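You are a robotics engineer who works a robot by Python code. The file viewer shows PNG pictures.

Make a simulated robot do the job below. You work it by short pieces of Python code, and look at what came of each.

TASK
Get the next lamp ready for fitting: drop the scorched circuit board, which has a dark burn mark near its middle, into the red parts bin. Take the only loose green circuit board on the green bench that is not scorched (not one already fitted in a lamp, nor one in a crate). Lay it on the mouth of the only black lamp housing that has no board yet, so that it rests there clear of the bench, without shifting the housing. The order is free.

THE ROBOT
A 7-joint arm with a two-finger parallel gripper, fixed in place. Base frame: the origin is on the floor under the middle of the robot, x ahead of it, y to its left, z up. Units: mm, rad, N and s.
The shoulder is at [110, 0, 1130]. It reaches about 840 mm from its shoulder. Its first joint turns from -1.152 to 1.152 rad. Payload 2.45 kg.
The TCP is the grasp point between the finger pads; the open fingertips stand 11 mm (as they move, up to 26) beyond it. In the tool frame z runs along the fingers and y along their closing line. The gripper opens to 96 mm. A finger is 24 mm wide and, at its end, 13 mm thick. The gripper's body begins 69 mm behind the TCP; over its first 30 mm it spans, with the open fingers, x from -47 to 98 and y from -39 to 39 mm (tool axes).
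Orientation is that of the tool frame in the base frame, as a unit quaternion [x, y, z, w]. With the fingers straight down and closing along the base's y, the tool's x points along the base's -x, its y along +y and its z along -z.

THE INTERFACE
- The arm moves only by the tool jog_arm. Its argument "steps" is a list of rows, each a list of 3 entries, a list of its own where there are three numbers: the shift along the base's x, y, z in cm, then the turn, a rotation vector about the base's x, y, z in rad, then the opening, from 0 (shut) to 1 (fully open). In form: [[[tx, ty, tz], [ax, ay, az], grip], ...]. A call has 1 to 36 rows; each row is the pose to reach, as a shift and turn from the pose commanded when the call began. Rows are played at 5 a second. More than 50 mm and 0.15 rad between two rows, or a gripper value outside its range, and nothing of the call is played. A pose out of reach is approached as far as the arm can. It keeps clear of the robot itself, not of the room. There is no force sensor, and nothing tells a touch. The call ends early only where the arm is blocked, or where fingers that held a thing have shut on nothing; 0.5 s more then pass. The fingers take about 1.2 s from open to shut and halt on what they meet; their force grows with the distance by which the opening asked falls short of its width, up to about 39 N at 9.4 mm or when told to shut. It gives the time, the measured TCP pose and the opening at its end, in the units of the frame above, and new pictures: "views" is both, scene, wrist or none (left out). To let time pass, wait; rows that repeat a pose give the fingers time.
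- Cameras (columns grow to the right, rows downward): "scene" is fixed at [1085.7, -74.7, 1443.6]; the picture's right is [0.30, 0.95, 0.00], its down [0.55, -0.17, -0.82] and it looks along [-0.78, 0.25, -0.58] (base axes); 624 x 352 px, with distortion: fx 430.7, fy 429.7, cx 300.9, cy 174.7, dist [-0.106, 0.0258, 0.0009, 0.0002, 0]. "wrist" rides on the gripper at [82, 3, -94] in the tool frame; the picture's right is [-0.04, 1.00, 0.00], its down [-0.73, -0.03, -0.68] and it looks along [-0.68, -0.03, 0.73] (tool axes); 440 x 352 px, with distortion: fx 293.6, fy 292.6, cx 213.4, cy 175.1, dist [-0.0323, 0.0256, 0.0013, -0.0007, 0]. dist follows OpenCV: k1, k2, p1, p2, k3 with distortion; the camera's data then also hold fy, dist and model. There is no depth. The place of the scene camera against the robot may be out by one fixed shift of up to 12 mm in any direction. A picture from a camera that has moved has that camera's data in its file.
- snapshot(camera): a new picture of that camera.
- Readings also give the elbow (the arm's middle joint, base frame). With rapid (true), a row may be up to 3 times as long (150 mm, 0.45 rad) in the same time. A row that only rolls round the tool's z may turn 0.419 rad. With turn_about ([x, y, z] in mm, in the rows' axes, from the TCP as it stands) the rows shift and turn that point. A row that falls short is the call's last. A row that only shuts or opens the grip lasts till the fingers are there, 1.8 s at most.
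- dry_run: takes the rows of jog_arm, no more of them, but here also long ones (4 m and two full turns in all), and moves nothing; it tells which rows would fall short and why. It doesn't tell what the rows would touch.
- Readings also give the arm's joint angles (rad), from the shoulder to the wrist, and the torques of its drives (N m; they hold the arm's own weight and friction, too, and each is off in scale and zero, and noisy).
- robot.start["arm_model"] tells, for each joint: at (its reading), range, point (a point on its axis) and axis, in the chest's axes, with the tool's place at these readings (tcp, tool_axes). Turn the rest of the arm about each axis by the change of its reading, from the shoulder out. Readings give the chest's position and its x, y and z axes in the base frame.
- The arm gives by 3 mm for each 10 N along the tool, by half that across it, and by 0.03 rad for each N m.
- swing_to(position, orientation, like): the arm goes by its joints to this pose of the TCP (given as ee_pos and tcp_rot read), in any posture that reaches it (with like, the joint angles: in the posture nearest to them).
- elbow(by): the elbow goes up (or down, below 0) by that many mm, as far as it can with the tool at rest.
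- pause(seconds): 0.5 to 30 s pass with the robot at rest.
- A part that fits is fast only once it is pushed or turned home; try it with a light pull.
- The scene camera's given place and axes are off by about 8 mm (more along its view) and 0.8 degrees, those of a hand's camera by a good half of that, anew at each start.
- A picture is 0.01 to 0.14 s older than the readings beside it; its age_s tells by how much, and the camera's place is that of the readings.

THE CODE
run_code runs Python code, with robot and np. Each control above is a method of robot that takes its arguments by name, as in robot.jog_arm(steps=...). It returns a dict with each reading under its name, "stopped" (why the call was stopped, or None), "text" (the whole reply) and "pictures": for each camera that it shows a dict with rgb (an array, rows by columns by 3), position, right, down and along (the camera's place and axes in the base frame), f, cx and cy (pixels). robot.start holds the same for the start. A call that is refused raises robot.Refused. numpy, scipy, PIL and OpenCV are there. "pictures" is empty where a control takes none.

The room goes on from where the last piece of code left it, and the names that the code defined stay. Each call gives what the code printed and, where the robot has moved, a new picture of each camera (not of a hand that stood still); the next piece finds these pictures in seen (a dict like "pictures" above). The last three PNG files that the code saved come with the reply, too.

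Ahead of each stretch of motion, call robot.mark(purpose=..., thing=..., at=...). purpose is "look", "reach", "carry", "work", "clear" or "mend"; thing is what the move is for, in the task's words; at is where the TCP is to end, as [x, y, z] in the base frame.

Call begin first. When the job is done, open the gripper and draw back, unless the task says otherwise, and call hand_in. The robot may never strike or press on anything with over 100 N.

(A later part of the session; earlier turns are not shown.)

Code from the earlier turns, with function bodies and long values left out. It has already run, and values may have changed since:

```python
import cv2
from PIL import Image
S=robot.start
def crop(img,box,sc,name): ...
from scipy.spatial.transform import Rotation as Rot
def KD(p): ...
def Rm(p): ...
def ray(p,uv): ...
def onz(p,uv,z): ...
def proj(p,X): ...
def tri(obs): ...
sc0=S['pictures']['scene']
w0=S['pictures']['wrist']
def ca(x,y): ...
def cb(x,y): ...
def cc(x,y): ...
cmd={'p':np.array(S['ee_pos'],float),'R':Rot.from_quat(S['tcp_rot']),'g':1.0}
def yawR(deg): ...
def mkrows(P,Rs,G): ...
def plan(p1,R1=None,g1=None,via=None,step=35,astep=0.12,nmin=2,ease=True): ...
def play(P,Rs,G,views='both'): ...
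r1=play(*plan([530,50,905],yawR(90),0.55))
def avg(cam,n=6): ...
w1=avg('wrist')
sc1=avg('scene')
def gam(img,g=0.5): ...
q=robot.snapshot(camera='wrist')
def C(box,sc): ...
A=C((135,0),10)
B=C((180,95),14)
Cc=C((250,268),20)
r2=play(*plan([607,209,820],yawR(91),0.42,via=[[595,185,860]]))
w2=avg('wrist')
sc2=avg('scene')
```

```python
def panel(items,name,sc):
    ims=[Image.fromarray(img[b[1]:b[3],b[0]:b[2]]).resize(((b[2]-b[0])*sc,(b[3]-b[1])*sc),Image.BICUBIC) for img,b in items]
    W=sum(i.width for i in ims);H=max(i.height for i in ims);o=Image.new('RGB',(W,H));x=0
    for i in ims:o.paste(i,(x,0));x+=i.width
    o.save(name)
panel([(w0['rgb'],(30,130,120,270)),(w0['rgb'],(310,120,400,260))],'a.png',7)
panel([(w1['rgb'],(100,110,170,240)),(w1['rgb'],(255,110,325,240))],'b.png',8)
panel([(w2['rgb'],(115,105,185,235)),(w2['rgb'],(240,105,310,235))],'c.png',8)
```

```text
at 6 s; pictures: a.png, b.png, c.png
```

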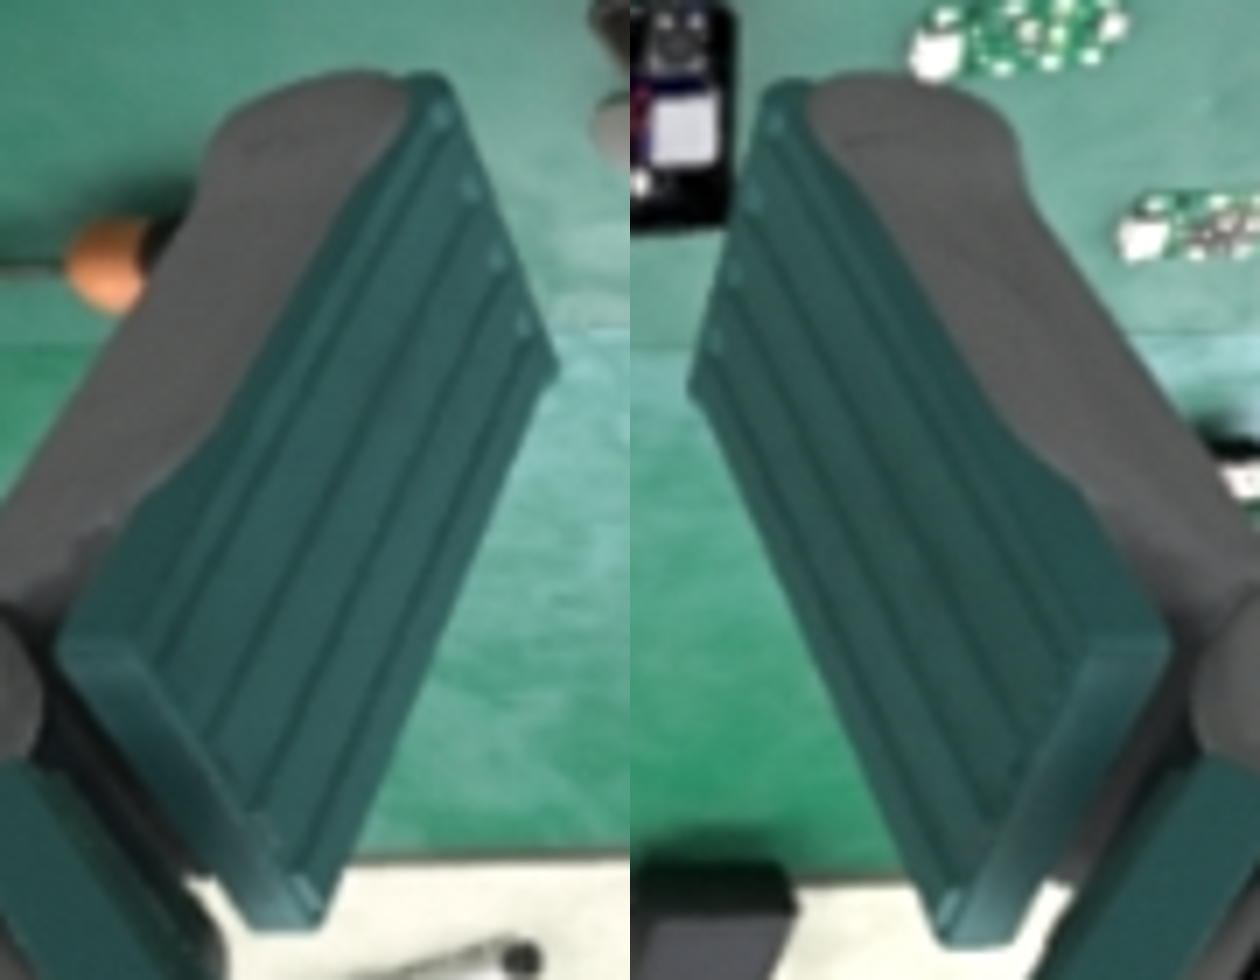

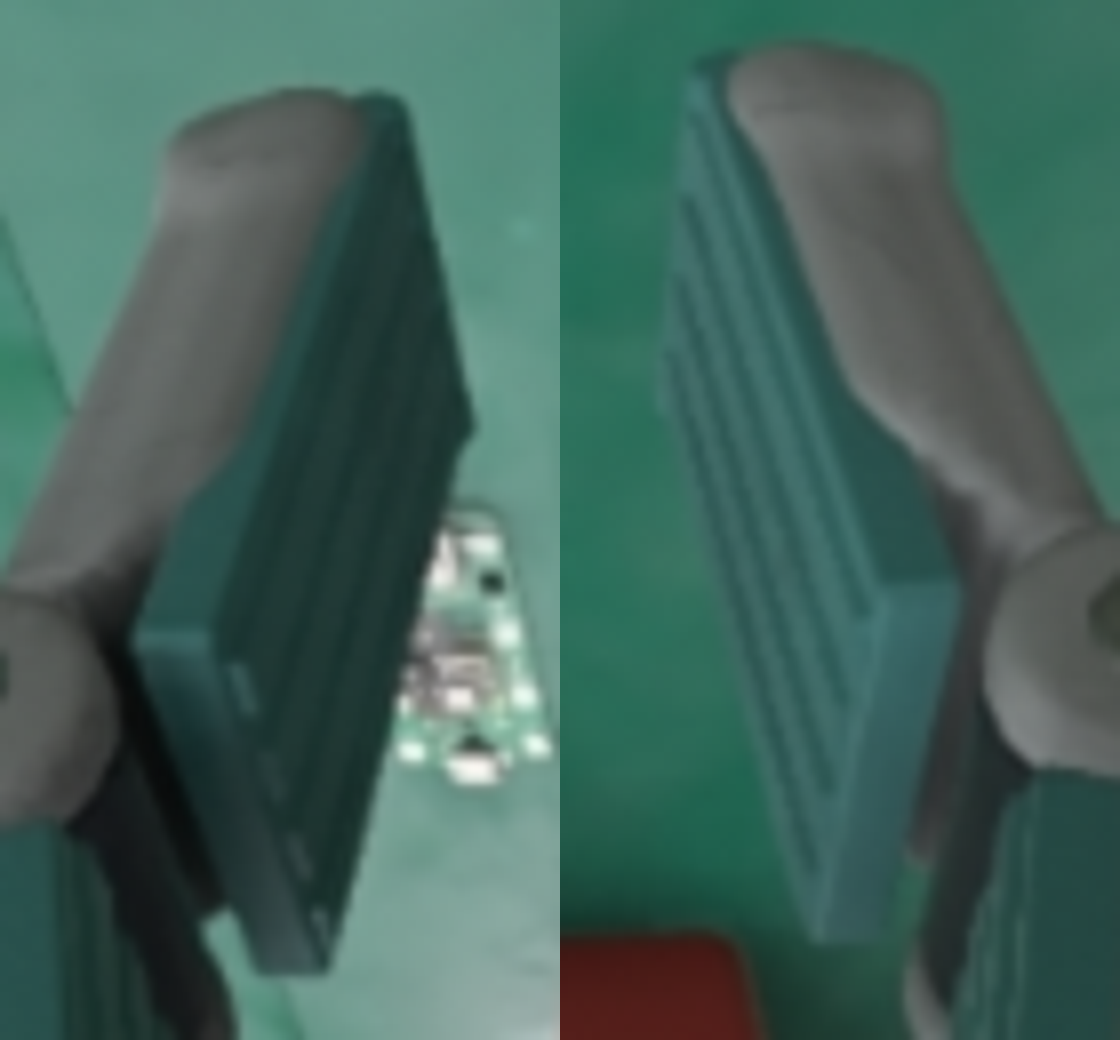

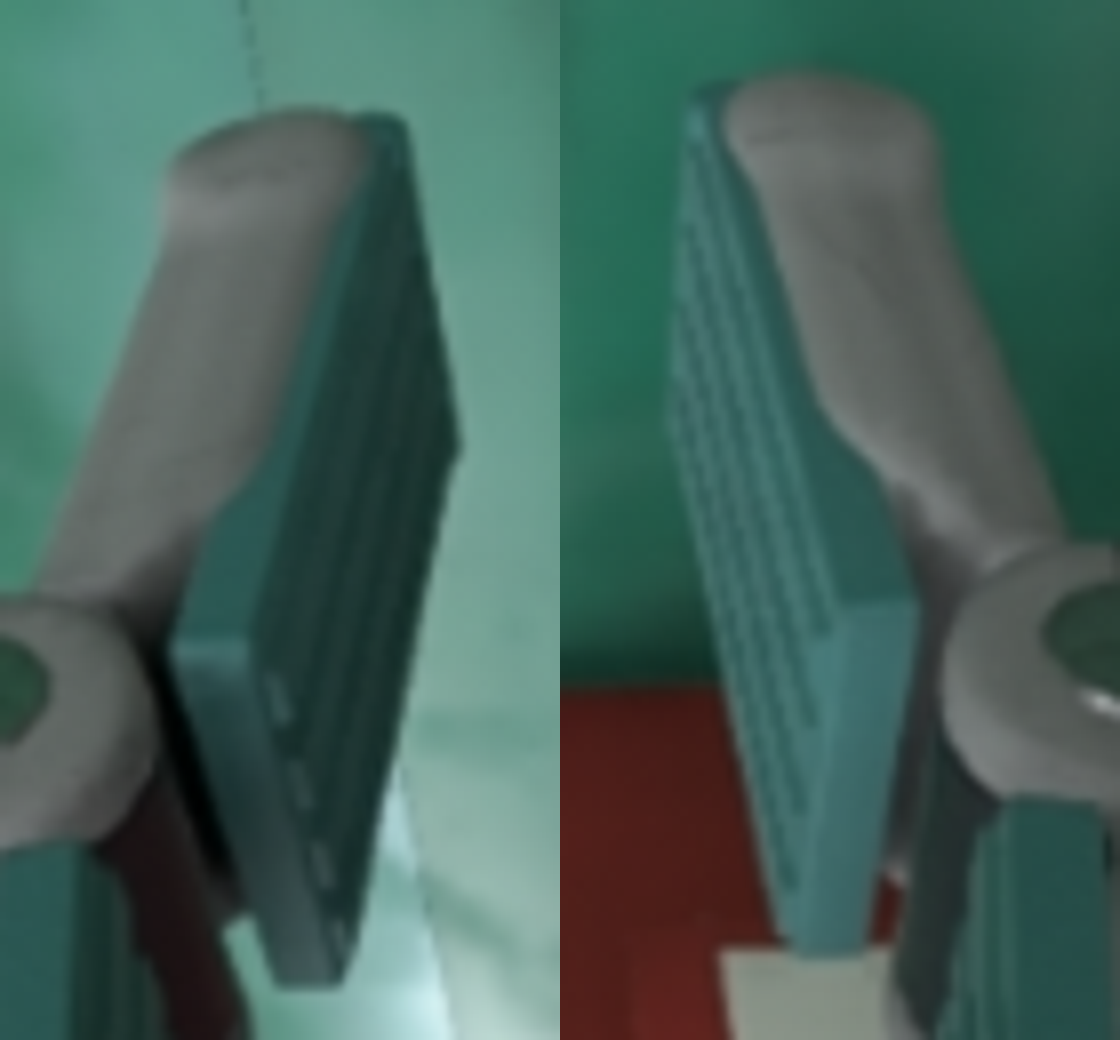

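```python
from scipy.optimize import least_squares
def cen(p,uv,r):
    im=p['rgb'].astype(float)[...,0];u,v=uv
    yy,xx=np.mgrid[:im.shape[0],:im.shape[1]]
    for _ in range(5):
        d=np.hypot(xx-u,yy-v);m=np.clip(r+.5-d,0,1)
        mx=im[m>0].max();w=np.clip(im-0.6*mx,0,None)*m
        u,v=(w*xx).sum()/w.sum(),(w*yy).sum()/w.sum()
    return (u,v)
D2=C((120,40),6)
# LED order: left(+x) 0..3 from the USB end, right 4..7
leds=[]
for i,a in enumerate([(466,176),(483,355),(492,472),(501,561),(679,165),(680,346),(681,462),(681,552)]): leds.append(('w2','bad',i,cen(w2,D2(*a),3.8)))
for i,a in enumerate([(240,295),(293,513),(327,662),(352,778),(527,255),(565,477),(590,630),(608,745)]): leds.append(('w1','good',i,cen(w1,B(*a),2.2)))
E=C((100,110),8)
for i,a in [(3,(411,749)),(4,(485,543)),(5,(508,633)),(6,(524,695)),(7,(537,745))]: leds.append(('w1','bad',i,cen(w1,E(*a),1.6)))
for i,a in zip([0,1,2,3,5,6,7],[(836,380),(894,364),(938,353),(972,343),(866,312),(907,300),(941,290)]): leds.append(('sc','bad',i,cen(sc1,ca(*a),1.6)))
for i,a in zip([0,1,2,3,5,6,7],[(493,266),(551,246),(590,233),(625,221),(523,200),(563,186),(597,175)]): leds.append(('sc','good',i,cen(sc1,ca(*a),1.6)))
for i,a in zip([1,2,3,4,5,6,7],[(511,207),(561,201),(601,196),(456,155),(526,147),(576,140),(618,135)]): leds.append(('w0','good',i,cen(w0,cb(*a),1.3)))
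for i,a in zip([4,5,6,7],[(663,345),(730,340),(775,337),(815,335)]): leds.append(('w0','bad',i,cen(w0,cb(*a),1.2)))
# pad corners: (side, xsign, tip?) 
pads=[]
def addp(k,w,fl,fr,off,L,R_):
    for (sx,tip),a,b in zip([(1,1),(-1,1),(1,0),(-1,0)],L,R_):
        pads.append((k,w,-1,sx,tip,fl(*a)));pads.append((k,w,1,sx,tip,fr(b[0]-off,b[1])))
addp(0,96,C((30,130),7),C((310,120),7),630,[(443,72),(560,372),(135,645),(322,928)],[(765,80),(686,388),(1090,648),(935,945)])
addp(1,52.7,C((100,110),8),C((255,110),8),560,[(404,92),(476,428),(212,635),(328,973)],[(692,58),(657,398),(885,588),(812,940)])
addp(2,40.2,C((115,105),8),C((240,105),8),560,[(404,112),(463,450),(248,640),(343,987)],[(690,88),(666,425),(842,605),(795,958)])
views={'w0':w0,'w1':w1,'w2':w2,'sc':sc1}
Rt0=Rot.from_quat([0,1,0,0]).as_matrix()
camT=dict(w0);camT['position']=np.array([82.4,3.,-93.6]);M=Rt0.T@Rm(w0);camT['right'],camT['down'],camT['along']=M.T
def adj(p,d,e=np.zeros(6)):
    q=dict(p);M=Rm(p);q['position']=p['position']+M@d[:3]+e[:3];M2=Rot.from_rotvec(e[3:]).as_matrix()@M@Rot.from_rotvec(d[3:]).as_matrix();q['right'],q['down'],q['along']=M2.T;return q
def unpack(x):
    return dict(dw=x[:6],ds=x[6:12],hx=x[12],L=x[13],e=x[14:17],dwid=x[17],z=x[18],good=x[19:22],bad=x[22:25],hw=x[25],ys=np.r_[0,x[26:29]],n=x[29:47].reshape(3,6))
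def ledpos(u,b,i):
    x,y,a=u[b];l=np.array([u['hw']*(1 if i<4 else -1),u['ys'][i%4]]);c,s=np.cos(a),np.sin(a)
    return np.array([x+c*l[0]-s*l[1],y+s*l[0]+c*l[1],u['z']])
def res(x):
    u=unpack(x);V={k:adj(views[k],u['dw'],u['n'][i]) for i,k in enumerate(['w0','w1','w2'])};V['sc']=adj(sc1,u['ds']);r=[]
    for k,b,i,uv in leds: r+=list((proj(V[k],ledpos(u,b,i))[0]-uv)/0.25)
    T=adj(camT,u['dw'])
    for k,w,sy,sx,tip,uv in pads: r+=list((proj(T,[sx*u['hx'],sy*(w+u['dwid'])/2,u['e'][k]-(0 if tip else u['L'])])[0]-uv)/0.7)
    r+=list(u['dw'][:3]/3)+list(u['dw'][3:]/0.006)+list(u['ds'][:3]/8)+list(u['ds'][3:]/0.01)+[(u['e'][0]-11)/0.5,u['dwid']/1.0]+list((u['n']/[.5,.5,.5,.002,.002,.002]).ravel())
    return np.array(r)
x0=np.r_[np.zeros(12),11,37,11,22,24,0,758,539,112,0.1,607,190,0,9.7,18,31,42,np.zeros(18)]
f=least_squares(res,x0,x_scale='jac');u=unpack(f.x);sd=unpack(np.sqrt(np.diag(np.linalg.inv(f.jac.T@f.jac))))
for k in u: print(k,u[k],'+-',sd[k])
print(np.sqrt(np.mean(f.fun**2)),np.abs(f.fun).max())
```

```text
dw [ 0.728 -0.703  4.53   0.018  0.002  0.005] +- [0.253 0.482 0.651 0.002 0.002 0.001]
ds [-1.464  4.871  0.309 -0.004 -0.004 -0.007] +- [5.585 5.493 3.306 0.006 0.006 0.004]
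hx 11.885501939074077 +- 0.09598143500467891
L 43.252729275081734 +- 0.27267158236815814
e [10.878 23.973 25.67 ] +- [0.493 0.537 0.541]
dwid 2.4613183470077513 +- 0.30959626278598323
z 749.6535718270476 +- 1.312335980565186
good [537.518 110.832   0.107] +- [0.495 0.615 0.005]
bad [605.208 190.091   0.023] +- [0.534 0.781 0.004]
hw 9.63992824722343 +- 0.06747348116773247
ys [ 0.    18.178 31.208 42.166] +- [0.    0.156 0.206 0.249]
n [[ 0.15  -0.248  0.021 -0.001 -0.002 -0.002]
 [-0.355  0.369  0.195  0.002  0.001  0.001]
 [ 0.196 -0.112 -0.199 -0.001 -0.    -0.   ]] +- [[0.488 0.482 0.492 0.002 0.002 0.002]
 [0.438 0.436 0.464 0.002 0.002 0.002]
 [0.451 0.46  0.466 0.002 0.002 0.002]]
1.080709528449626 3.391499843916149
at 6 s; pictures: none, as the robot has not moved
```

```python
crop(w2['rgb'],(0,0,440,352),3,'a.png')
crop(w0['rgb'],(0,0,440,352),3,'b.png')
panel([(sc0['rgb'],(80,45,180,100)),(sc1['rgb'],(262,215,300,265)),(sc2['rgb'],(350,250,392,305))],'c.png',8)
n=len(leds)*2
for (k,w,sy,sx,tip,uv),r in zip(pads,f.fun[n:n+48].reshape(-1,2)*0.7): print(k,sy,sx,tip,r)
```

```text
0 -1 1 1 [-0.893  0.137]
0 1 1 1 [1.703 0.057]
0 -1 -1 1 [-1.678 -1.154]
0 1 -1 1 [ 1.584 -0.661]
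0 -1 1 0 [ 0.303 -0.472]
0 1 1 0 [-0.891 -1.06 ]
0 -1 -1 0 [0.96  1.158]
0 1 -1 0 [-0.638  1.031]
1 -1 1 1 [-1.472  0.17 ]
1 1 1 1 [ 1.473 -0.381]
1 -1 -1 1 [-1.582 -0.813]
1 1 -1 1 [ 1.498 -0.996]
1 -1 1 0 [1.944 0.024]
1 1 1 0 [-2.305  0.365]
1 -1 -1 0 [1.79  1.062]
1 1 -1 0 [-1.752  0.907]
2 -1 1 1 [-2.097  0.121]
2 1 1 1 [ 2.129 -0.573]
2 -1 -1 1 [-2.167 -1.14 ]
2 1 -1 1 [ 2.374 -1.046]
2 -1 1 0 [1.68  0.295]
2 1 1 0 [-1.565  0.406]
2 -1 -1 0 [1.388 0.382]
2 1 -1 0 [-1.448  0.703]
at 6 s; pictures: a.png, b.png, c.png
```

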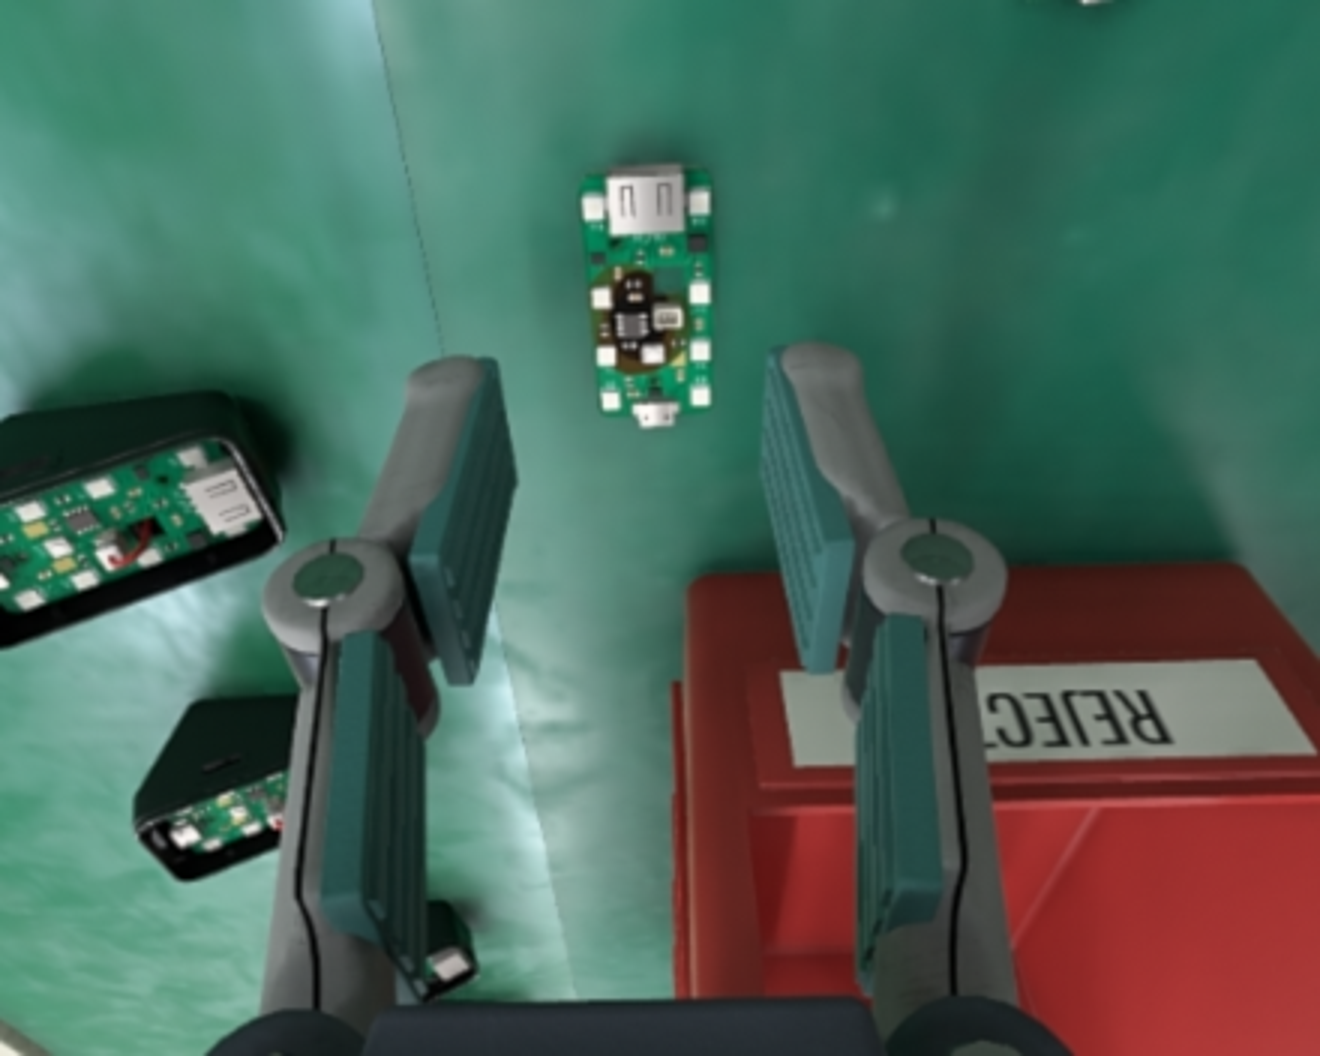

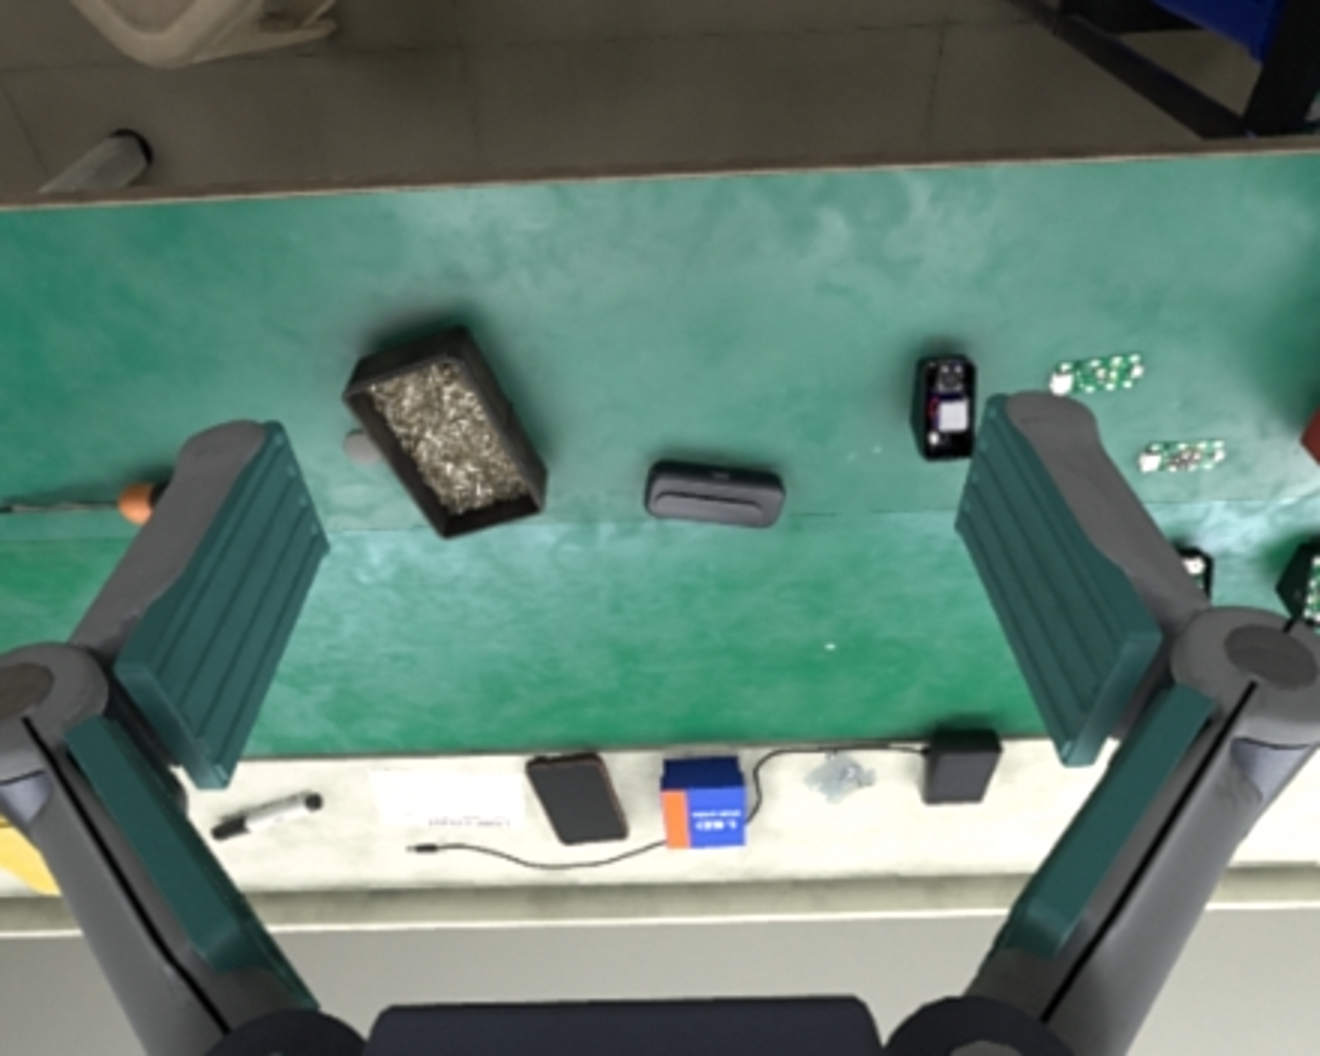

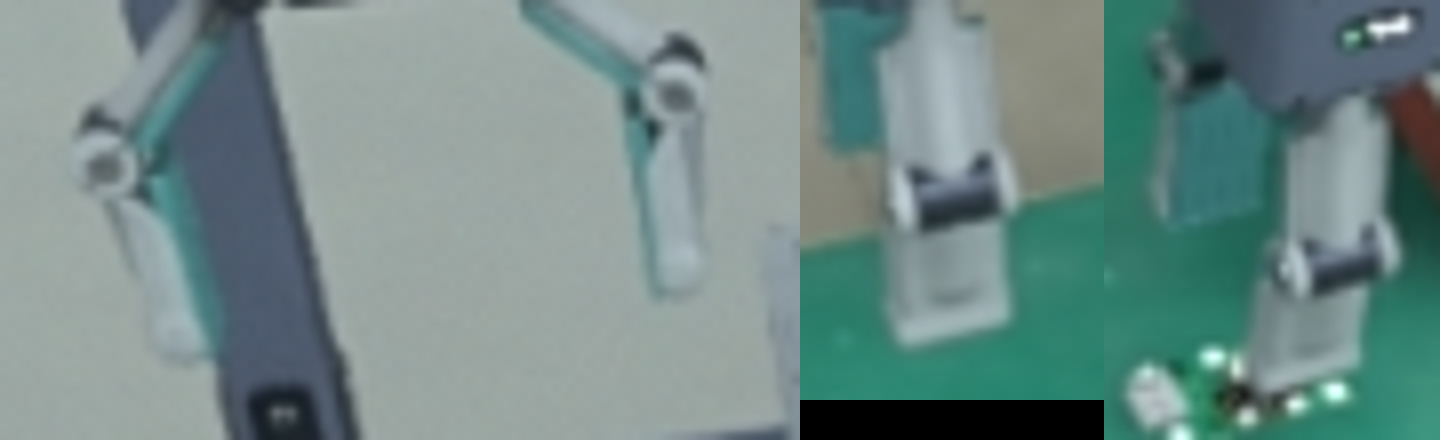

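```python
F=C((0,0),3)
def sub(p,uv,w=2):
    g=cv2.cvtColor(p['rgb'],cv2.COLOR_RGB2GRAY).astype(np.float32)
    c=cv2.cornerSubPix(g,np.array([[uv]],np.float32),(w,w),(-1,-1),(3,30,0.01))[0,0];return tuple(c) if np.hypot(*(c-uv))<1 else uv
extra=[
 [('w1',sub(w1,F(547,750)),.4),('w2',sub(w2,F(779,671)),.4),('sc',cc(250,722),.5)],
 [('w1',sub(w1,F(544,803)),.4),('w2',sub(w2,F(794,766)),.4),('sc',cc(262,664),.5)],
 [('w1',sub(w1,F(805,741)),.4),('w2',sub(w2,F(1257,659)),.4),('sc',cc(94,472),.5)],
 [('w1',sub(w1,F(812,795)),.4),('w2',F(1318,753),.5),('sc',cc(101,423),.5)],
 [('w1',F(573,532),.4),('w2',F(884,205),.5),('sc',ca(770,241),.4)],
 [('w0',F(878,450),.4),('sc',ca(150,487),.4)],
 [('w0',F(852,457),.4),('sc',ca(92,518),.4)],
 [('w0',cb(195,270),.3),('w1',A(530,408),.3),('sc',Cc(485,425),.5)],
 [('w0',cb(148,322),.3),('w1',A(380,262),.3),('sc',Cc(345,440),.5)],
]
G=C((350,250),8);G1=C((262,215),8)
# fingertips in the scene picture: (reading, k, width, side, xsign, outer?)
tips=[(r2,2,40.2,1,1,G(1168-1104,228)),(r2,2,40.2,1,-1,G(1258-1104,208))]
def res2(x,usepads=True):
    u=unpack(x);V={k:adj(views[k],u['dw'],u['n'][i]) for i,k in enumerate(['w0','w1','w2'])};V['sc']=adj(sc1,u['ds']);r=[]
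    lean=x[47:50];X=x[50:].reshape(-1,3)
    for k,b,i,uv in leds: r+=list((proj(V[k],ledpos(u,b,i))[0]-uv)/0.25)
    T=adj(camT,u['dw'])
    for k,w,sy,sx,tip,uv in pads: r+=list((proj(T,[sx*u['hx'],sy*((w+u['dwid'])/2+(0 if tip else lean[k])),u['e'][k]-(0 if tip else u['L'])])[0]-uv)/(0.6 if usepads else 60))
    for Xi,ob in zip(X,extra):
        for k,uv,s in ob: r+=list((proj(V[k],Xi)[0]-uv)/s)
    for rr,k,w,sy,sx,uv in tips:
        r+=list((proj(V['sc'],np.array(rr['ee_pos'])+Rot.from_quat(rr['tcp_rot']).apply([sx*u['hx'],sy*(w+u['dwid'])/2,u['e'][k]]))[0]-uv)/0.7)
    r+=list(u['dw'][:3]/3)+list(u['dw'][3:]/0.006)+list(u['ds'][:3]/8)+list(u['ds'][3:]/0.01)+[(u['e'][0]-11)/0.5,(u['e'][2]-24)/1.5,u['dwid']/2.0]+list((u['n']/[.5,.5,.5,.002,.002,.002]).ravel())+list(lean/3)
    return np.array(r)
x1=np.r_[f.x,0,0,0,np.ravel([tri([(views[k],uv) for k,uv,s in ob])[0] for ob in extra])]
for up in (False,True):
    f2=least_squares(res2,x1,x_scale='jac',args=(up,));u=unpack(f2.x);sd=unpack(np.sqrt(np.diag(np.linalg.inv(f2.jac.T@f2.jac))))
    for k in u:
        if k!='n':print(k,np.round(u[k],4),'+-',np.round(sd[k],4))
    print(f2.x[47:50],f2.x[50:].reshape(-1,3))
    print(np.sqrt(np.mean(f2.fun**2)),np.abs(f2.fun).max())
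```

```text
dw [-1.725  0.27   1.649  0.007  0.004  0.004] +- [1.183 1.445 1.921 0.003 0.003 0.003]
ds [ 1.78  -1.805 -1.932 -0.009 -0.007 -0.006] +- [4.898 4.87  3.684 0.005 0.005 0.004]
hx 11.9103 +- 1.013
L 46.0313 +- 8.4955
e [10.995 22.312 23.881] +- [ 0.5   13.561  1.391]
dwid 0.1092 +- 1.8398
z 754.8163 +- 2.0347
good [539.901 110.601   0.108] +- [1.046 0.981 0.005]
bad [607.365 190.172   0.023] +- [1.158 1.033 0.004]
hw 9.5873 +- 0.0559
ys [ 0.    18.157 31.196 42.18 ] +- [0.    0.139 0.172 0.205]
[0.16  0.128 0.116] [[580.1   282.294 789.659]
 [580.147 282.388 813.686]
 [474.481 281.346 790.241]
 [474.945 281.282 814.266]
 [563.493 192.088 753.132]
 [593.676   0.052 752.935]
 [598.966 -17.091 753.011]
 [549.555  36.058 776.708]
 [557.349  22.254 789.24 ]]
0.391644969477588 2.353461337505223
dw [ 0.555 -2.256  5.534  0.008  0.004  0.004] +- [0.234 0.465 0.771 0.003 0.002 0.001]
ds [ 2.599 -0.341  4.596 -0.01  -0.008 -0.005] +- [4.762 4.715 2.386 0.005 0.005 0.003]
hx 11.907 +- 0.0988
L 41.994 +- 0.2747
e [10.688 23.713 25.323] +- [0.468 0.501 0.5  ]
dwid 0.2295 +- 0.388
z 750.7977 +- 1.0403
good [537.983 111.281   0.108] +- [0.462 0.564 0.005]
bad [605.267 190.583   0.023] +- [0.475 0.647 0.003]
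hw 9.5566 +- 0.0528
ys [ 0.    18.091 31.081 42.023] +- [0.    0.133 0.158 0.182]
[1.313 1.767 1.614] [[578.104 282.474 785.425]
 [578.138 282.617 809.364]
 [472.766 281.622 785.916]
 [473.206 281.605 809.865]
 [561.529 192.513 749.094]
 [591.484   1.058 749.061]
 [596.744 -16.033 749.146]
 [547.555  36.891 772.862]
 [555.306  23.131 785.393]]
0.5332845307853833 2.3544772009826147
at 6 s; pictures: none, as the robot has not moved
```

```python
def toolpose(p):
    Rt=Rm(p)@Rm(camT).T; return p['position']-Rt@camT['position'],Rt
print(toolpose(w0)[0],toolpose(w1)[0],toolpose(w2)[0],u['n'])
r3=play(*plan([604.8,209.8,781],yawR(91.3),0.36,step=14))
w3=avg('wrist');sc3=avg('scene')
print(toolpose(w3))
crop(w3['rgb'],(140,80,290,220),7,'a.png')
crop(sc3['rgb'],(335,255,405,325),12,'b.png')
```

```text
[ 302.879 -149.996 1137.123] [531.3    47.683 905.62 ] [607.505 207.299 818.886] [[-0.192 -0.22  -0.072 -0.001  0.002 -0.   ]
 [-0.088  0.522 -0.176  0.     0.001  0.001]
 [ 0.316 -0.177  0.299  0.     0.    -0.   ]]
time_s: 6.9
ee_pos: [604.8, 209.0, 780.4]
tcp_rot: [0.715, -0.699, -0.001, 0.001]
grip_width: 36.0
joint angles: [-0.258, 1.29, 0.265, 1.131, -0.37, 0.768, -0.988]
joint torques: [0.18, -13.79, 2.13, -3.76, -0.06, -0.07, 0.09]
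elbow: [413.2, 88.6, 1195.2]
joints allow a turn about the tool's z of: [4.712, -2.269]
chest position: [110.7, -0.9, 1130.5]
chest axes: [[1.0, 0.0, 0.0], [0.0, 1.0, 0.0], [0.0, 0.0, 1.0]]
(array([604.653, 207.183, 779.262]), array([[ 0.023, -1.   , -0.001],
       [-1.   , -0.023, -0.001],
       [ 0.   ,  0.001, -1.   ]]))
at 7 s; pictures: scene, wrist, a.png, b.png
```

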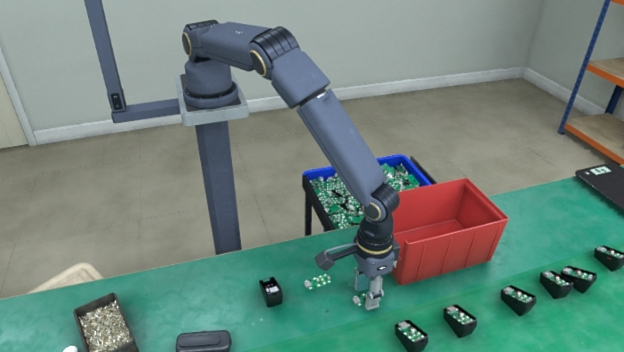

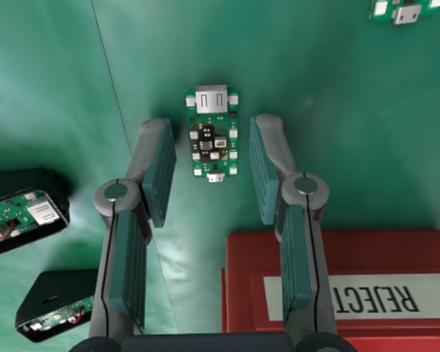

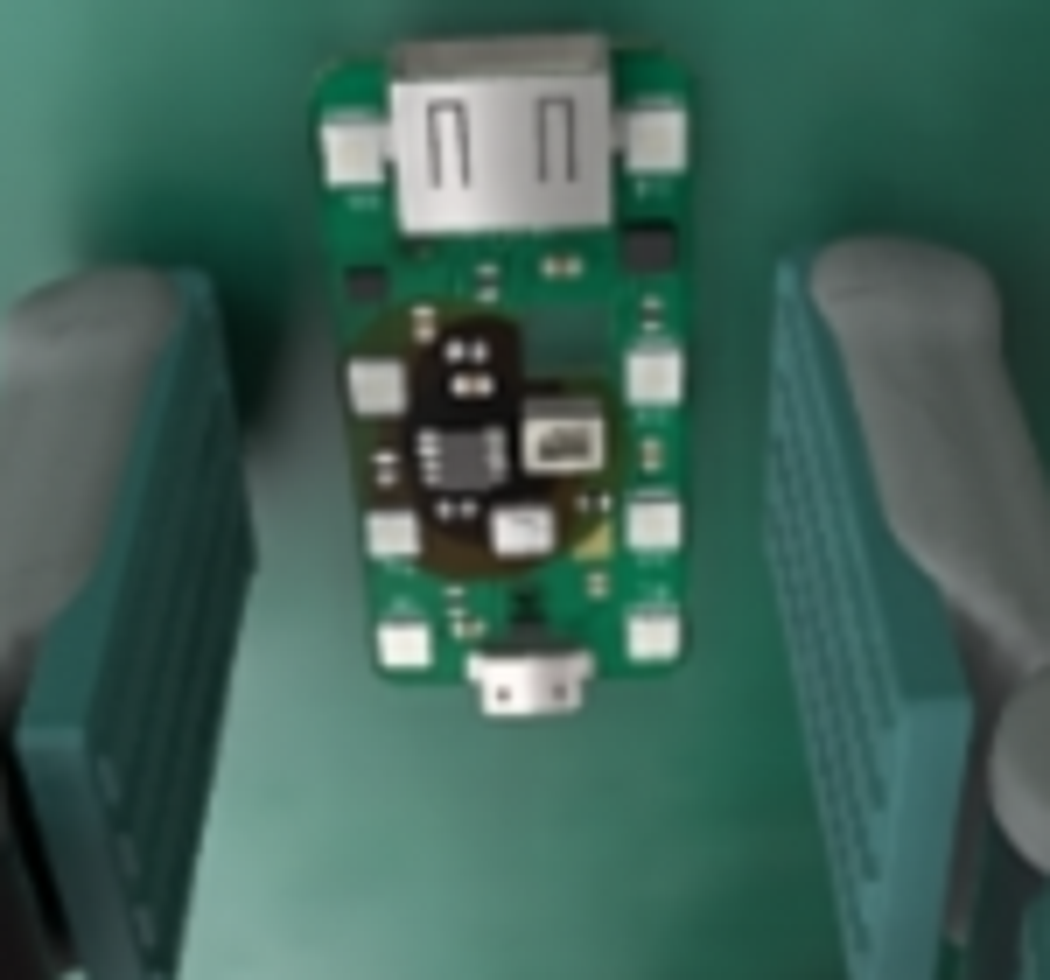

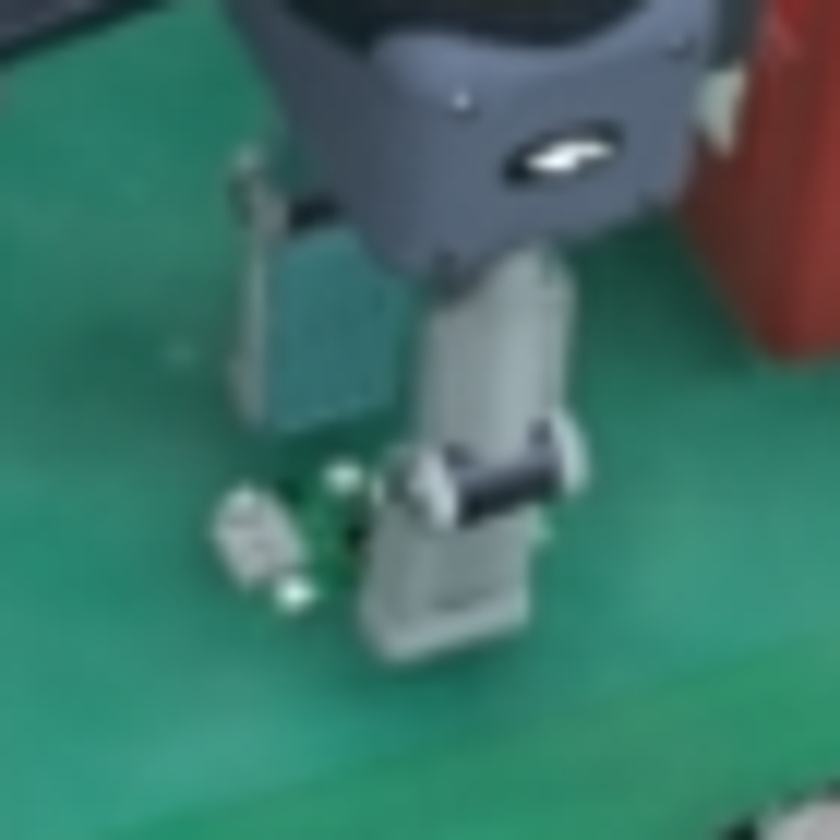

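```python
D3=C((140,80),7);G3=C((335,255),12)
views['w3']=w3
for i,a in enumerate([(353,154),(377,388),(393,535),(405,645),(656,141),(654,376),(654,524),(653,636)]): leds.append(('w3','bad',i,D3(*a)))
leds.append(('w3','good',3,cen(w3,(380,8),6.5)))
for (sx,tip),a,b in zip([(1,1),(-1,1),(1,0)],[(208,270),(260,565),(82,733)],[(782,252),(764,540),(905,700)]):
    pads.append((3,36.0,-1,sx,tip,D3(*a)));pads.append((3,36.0,1,sx,tip,D3(*b)))
tips=[('w2',2,40.2,1,1,G(1168-1104,228)),('w2',2,40.2,1,-1,G(1258-1104,208)),('w3',3,36,1,1,G3(260,438)),('w3',3,36,1,-1,G3(392,408))]
class P_:
    def __init__(s,d): s.k=list(d);s.sh=[np.shape(d[k]) for k in s.k];s.x=np.concatenate([np.ravel(d[k]) for k in s.k]).astype(float)
    def un(s,x):
        o={};i=0
        for k,sh in zip(s.k,s.sh):
            n=int(np.prod(sh));o[k]=x[i:i+n].reshape(sh) if sh else x[i];i+=n
        return o
wk=['w0','w1','w2','w3']
d=dict(u);d['n']=np.zeros((4,6));d['e']=np.r_[u['e'],25.6];d['lean']=np.ones(4)*1.5;d['X']=f2.x[50:].reshape(-1,3);d['wn']=np.zeros(4)
pp=P_(d)
def res3(x):
    u=pp.un(x);V={k:adj(views[k],u['dw'],u['n'][i]) for i,k in enumerate(wk)};V['sc']=adj(sc1,u['ds']);r=[]
    for k,b,i,uv in leds: r+=list((proj(V[k],ledpos(u,b,i))[0]-uv)/0.25)
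    T=adj(camT,u['dw'])
    for k,w,sy,sx,tip,uv in pads: r+=list((proj(T,[sx*u['hx'],sy*((w+u['dwid']+u['wn'][k])/2+(0 if tip else u['lean'][k])),u['e'][k]-(0 if tip else u['L'])])[0]-uv)/0.6)
    for Xi,ob in zip(u['X'],extra):
        for k,uv,s in ob: r+=list((proj(V[k],Xi)[0]-uv)/s)
    for vk,k,w,sy,sx,uv in tips:
        t,Rt=toolpose(adj(views[vk],np.zeros(6),u['n'][wk.index(vk)]))
        r+=list((proj(V['sc'],t+Rt@[sx*u['hx'],sy*(w+u['dwid'])/2,u['e'][k]])[0]-uv)/0.6)
    r+=list(u['dw'][:3]/3.5)+list(u['dw'][3:]/0.006)+list(u['ds'][:3]/8)+list(u['ds'][3:]/0.01)+[(u['e'][0]-11)/0.5,(u['e'][3]-25.5)/0.7,u['dwid']/2.0,u['ys'][0]*100]+list((u['n']/[.5,.5,.5,.002,.002,.002]).ravel())+list(u['lean']/3)+list(u['wn']/.3)
    return np.array(r)
f3=least_squares(res3,pp.x,x_scale='jac');u=pp.un(f3.x);sd=pp.un(np.sqrt(np.diag(np.linalg.inv(f3.jac.T@f3.jac))))
for k in u: print(k,np.round(u[k],4),'+-',np.round(sd[k],4) if k not in('n','X') else '')
print(np.sqrt(np.mean(f3.fun**2)),np.abs(f3.fun).max())
t,Rt=toolpose(adj(w3,np.zeros(6),u['n'][3]));print(t,'tip z',t[2]-u['e'][3])
V3=adj(w3,u['dw'],u['n'][3])
for a in [(312,100),(372,665),(693,90),(686,660),(350,55),(650,48),(420,683),(640,678)]: print(onz(V3,D3(*a),u['z']-1))
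```

```text
dw [ 0.575 -1.906  5.434  0.011  0.003  0.004] +- [0.213 0.403 0.806 0.002 0.002 0.001]
ds [ 0.931  2.945  5.503 -0.007 -0.007 -0.006] +- [4.677 4.57  2.377 0.005 0.005 0.003]
hx 11.9016 +- 0.0959
L 42.1567 +- 0.2764
e [10.769 23.855 25.459 25.699] +- [0.409 0.435 0.437 0.428]
dwid 0.3185 +- 0.3937
z 749.4339 +- 0.8566
good [537.429 111.074   0.108] +- [0.39  0.54  0.004]
bad [604.785 190.225   0.024] +- [0.383 0.6   0.003]
hw 9.6047 +- 0.0374
ys [ 0.    18.07  31.11  42.075] +- [0.01  0.101 0.125 0.139]
n [[-0.163 -0.289 -0.096 -0.002  0.002 -0.001]
 [-0.273  0.432 -0.309 -0.     0.002  0.001]
 [-0.028 -0.349 -0.232 -0.001  0.001  0.   ]
 [ 0.473  0.199  0.658  0.002 -0.001 -0.001]] +- 
lean [1.247 1.662 1.655 1.736] +- [0.176 0.161 0.16  0.186]
X [[577.562 282.232 784.176]
 [577.634 282.342 808.249]
 [472.1   281.241 784.85 ]
 [472.607 281.261 808.863]
 [560.916 192.03  747.979]
 [590.976   0.739 747.465]
 [596.239 -16.36  747.526]
 [547.139  36.598 771.377]
 [554.977  22.837 783.878]] +- 
wn [ 0.029  0.153 -0.149 -0.026] +- [0.26  0.232 0.239 0.242]
0.5330667741844157 2.245632537331801
[605.217 207.52  780.042] tip z 754.3430193573644
[616.795 187.211 748.434]
[616.151 235.435 748.434]
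[592.8   187.028 748.434]
[591.479 235.485 748.434]
[614.184 184.23  748.434]
[595.574 184.151 748.434]
[612.477 237.452 748.434]
[595.052 237.326 748.434]
at 7 s; pictures: none, as the robot has not moved
```

```python
robot.mark(purpose='reach',thing='the scorched circuit board',at=[604.2,210.5,774.3])
r4=play(*plan([604.2,210.5,774.3],None,0.32,step=4))
w4=avg('wrist')
print(toolpose(w4))
crop(w4['rgb'],(140,80,290,220),7,'a.png')
```

```text
time_s: 8.6
ee_pos: [606.6, 209.0, 776.8]
tcp_rot: [0.715, -0.699, 0.0, 0.001]
grip_width: 30.9
joint angles: [-0.262, 1.302, 0.264, 1.122, -0.372, 0.763, -0.984]
joint torques: [-0.76, -11.54, 2.13, -2.85, 0.11, -0.14, 0.11]
elbow: [417.2, 89.9, 1186.1]
joints allow a turn about the tool's z of: [4.712, -2.269]
chest position: [110.6, -0.9, 1130.5]
chest axes: [[1.0, 0.0, 0.0001], [0.0, 1.0, 0.0], [-0.0001, 0.0, 1.0]]
(array([604.993, 209.296, 776.986]), array([[ 0.023, -1.   ,  0.   ],
       [-1.   , -0.023, -0.   ],
       [ 0.   , -0.   , -1.   ]]))
at 9 s; pictures: scene, wrist, a.png
```

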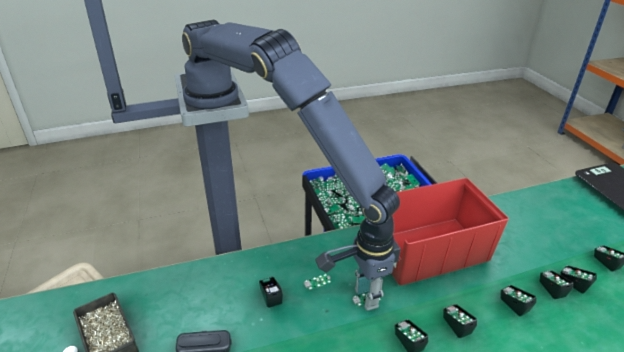

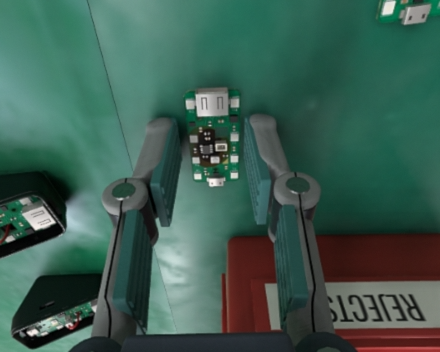

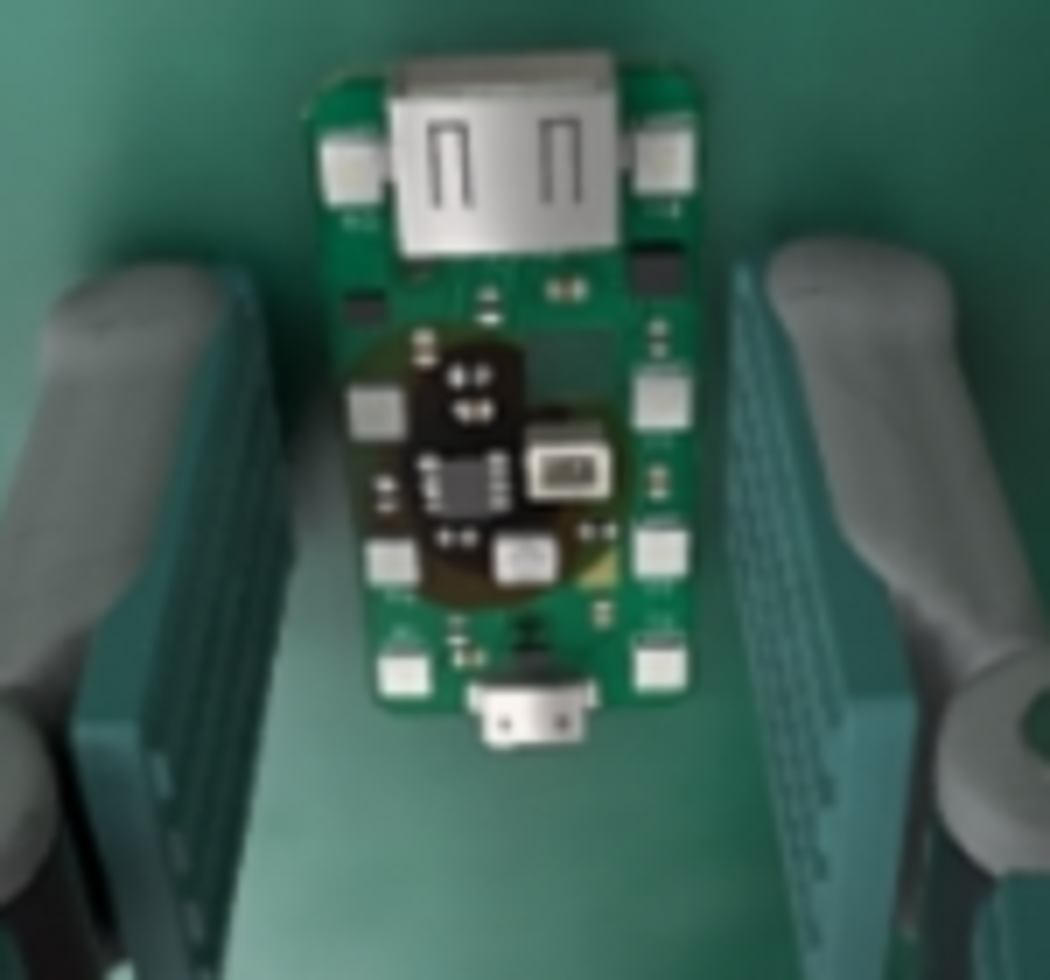

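```python
p=np.array([604.2,210.3,776.8])
r5=play([p,p],[cmd['R']]*2,[0.29,0.2])
w5=avg('wrist')
print(toolpose(w5))
crop(w5['rgb'],(140,80,290,220),7,'a.png')
```

```text
time_s: 9.7
ee_pos: [603.1, 210.1, 776.9]
tcp_rot: [0.716, -0.698, 0.0, 0.0]
grip_width: 19.3
joint angles: [-0.264, 1.297, 0.264, 1.129, -0.372, 0.761, -0.983]
joint torques: [0.48, -12.04, 1.53, -3.9, -0.22, -0.16, 0.03]
elbow: [413.4, 91.9, 1187.5]
joints allow a turn about the tool's z of: [4.712, -2.269]
chest position: [110.6, -0.9, 1130.5]
chest axes: [[1.0, 0.0, 0.0001], [0.0, 1.0, 0.0], [-0.0001, 0.0, 1.0]]
(array([605.018, 209.018, 776.329]), array([[ 0.023, -1.   ,  0.   ],
       [-1.   , -0.023, -0.002],
       [ 0.002, -0.   , -1.   ]]))
at 10 s; pictures: scene, wrist, a.png
```

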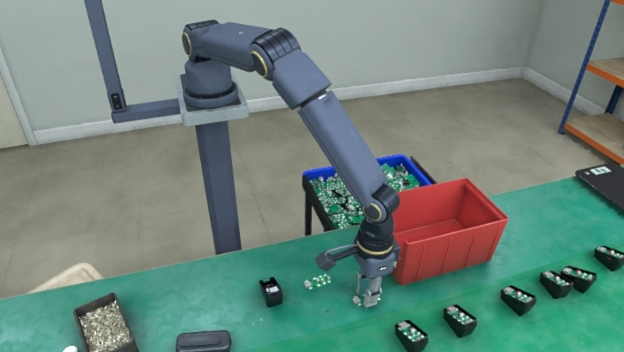

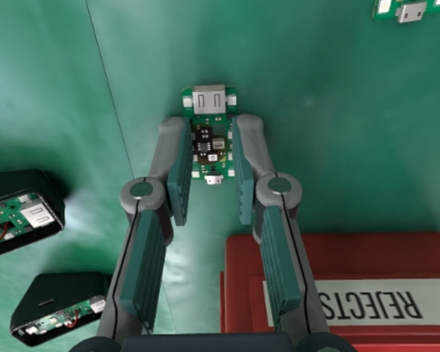

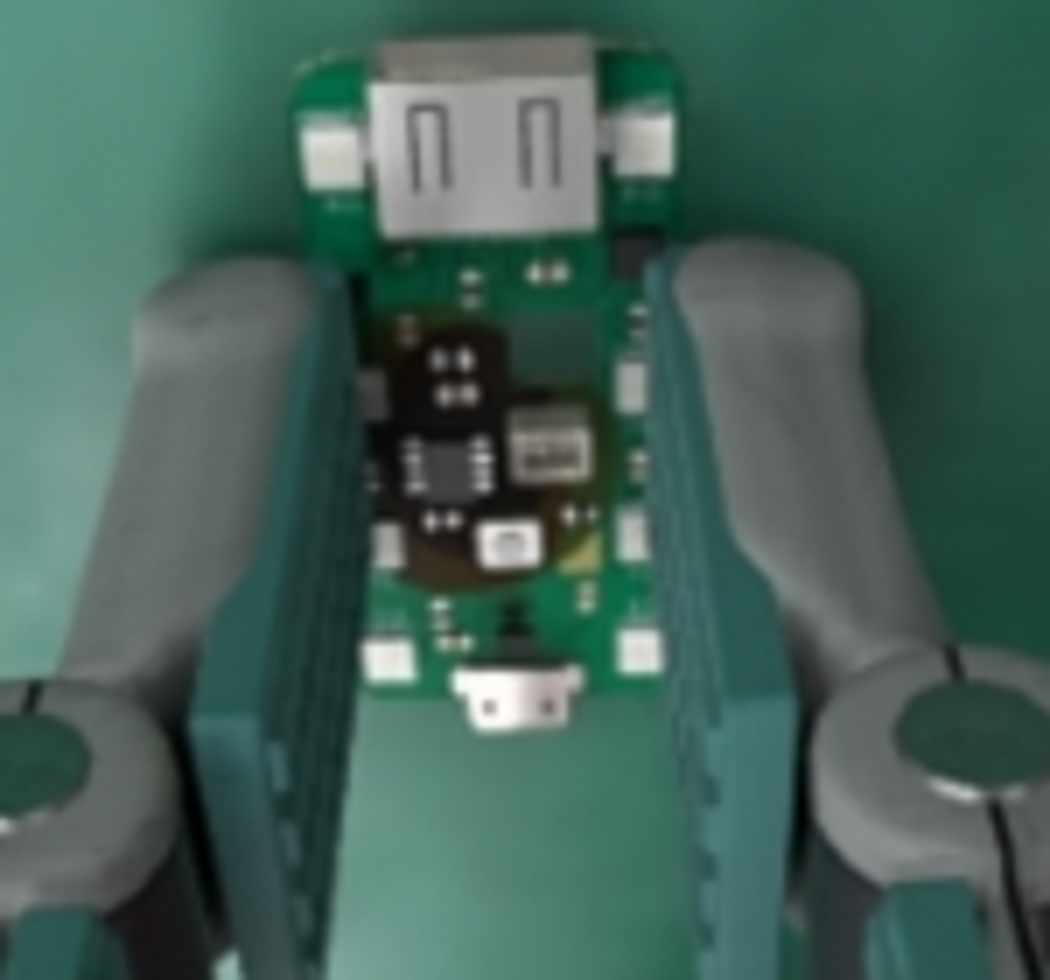

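```python
am=S['arm_model']
def fk(q):
    p=np.array(am['tcp'],float);Rr=np.array(am['tool_axes'],float).T
    for i in range(6,-1,-1):
        a=np.array(am['axis'][i]);a=a/np.linalg.norm(a);Q=Rot.from_rotvec(a*(q[i]-am['at'][i])).as_matrix();c=np.array(am['point'][i]);p=c+Q@(p-c);Rr=Q@Rr
    return p+[110,0,1130]
for r in (r1,r2,r3,r4,r5): print(fk(r['joint angles']),r['ee_pos'])
LM=np.array([[u['hw']*(1 if i<4 else -1),u['ys'][i%4],0] for i in range(8)])
Tc=adj(camT,u['dw'])
def boardT(uvs,idx=range(8),free=False):
    idx=list(idx)
    Rb=np.array([[0,-1,0],[-1,0,0],[0,0,-1.]])
    def rs(x): return np.r_[(proj(Tc,(Rot.from_rotvec(x[3:]).as_matrix()@Rb@LM[idx].T).T+x[:3])-np.array(uvs)).ravel()/.25,x[3:5]/(1 if free else 0.003)]
    f=least_squares(rs,[19,0,28,0,0,0]);return f.x,np.sqrt(np.mean(f.fun**2))
print(boardT([D3(*a) for a in [(353,154),(377,388),(393,535),(405,645),(656,141),(654,376),(654,524),(653,636)]]))
print(boardT([D3(*a) for a in [(353,171),(377,413),(393,563),(405,676),(665,159),(662,401),(661,552),(660,667)]]))
print(boardT([D3(*a) for a in [(333,156),(389,660),(645,144),(641,651)]],[0,3,4,7]))
g=lambda p:cv2.cvtColor(p['rgb'],cv2.COLOR_RGB2GRAY)
pts=np.array([[415,14],[388,8],[38,215],[12,222],[30,325],[70,315],[380,298],[410,296],[232,240],[212,102],[216,182]],np.float32)
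for nm,b in (('w3',w3),('w5',w5)):
    n_,st,_=cv2.calcOpticalFlowPyrLK(g(w4),g(b),pts,None,winSize=(15,15),maxLevel=2);print(nm,(n_-pts).round(2).tolist())
sc5=avg('scene')
crop(sc5['rgb'],(335,255,405,325),12,'b.png')
```

```text
[530.28   49.191 904.503] [529.8, 50.1, 905.3]
[607.157 207.68  819.144] [607.1, 208.4, 819.3]
[604.699 207.822 780.32 ] [604.8, 209.0, 780.4]
[604.663 209.374 775.769] [606.6, 209.0, 776.8]
[603.445 210.48  776.949] [603.1, 210.1, 776.9]
(array([17.271,  0.818, 30.656,  0.001,  0.001, -0.001]), np.float64(0.32068963444053694))
(array([18.617,  1.149, 25.742,  0.001, -0.001,  0.001]), np.float64(0.3513623830332061))
(array([18.984, -0.04 , 27.095,  0.   , -0.   ,  0.003]), np.float64(0.41170182959164264))
w3 [[-8.5600004196167, -0.05000000074505806], [-7.699999809265137, 0.05999999865889549], [4.179999828338623, -5.179999828338623], [4.840000152587891, -5.21999979019165], [3.2799999713897705, -5.929999828338623], [2.380000114440918, -5.590000152587891], [-4.559999942779541, -7.659999847412109], [-5.460000038146973, -7.820000171661377], [-0.28999999165534973, -5.130000114440918], [-0.33000001311302185, -3.0799999237060547], [-0.2800000011920929, -4.400000095367432]]
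w5 [[-4.0, -2.3299999237060547], [-4.019999980926514, -2.380000114440918], [-1.399999976158142, -2.759999990463257], [-1.4299999475479126, -2.5399999618530273], [-1.1100000143051147, -2.309999942779541], [-1.2100000381469727, -2.109999895095825], [-2.690000057220459, -2.4600000381469727], [-2.7300000190734863, -2.380000114440918], [-1.1799999475479126, -1.809999942779541], [-3.3299999237060547, -2.259999990463257], [-2.069999933242798, -2.440000057220459]]
at 10 s; pictures: b.png
```

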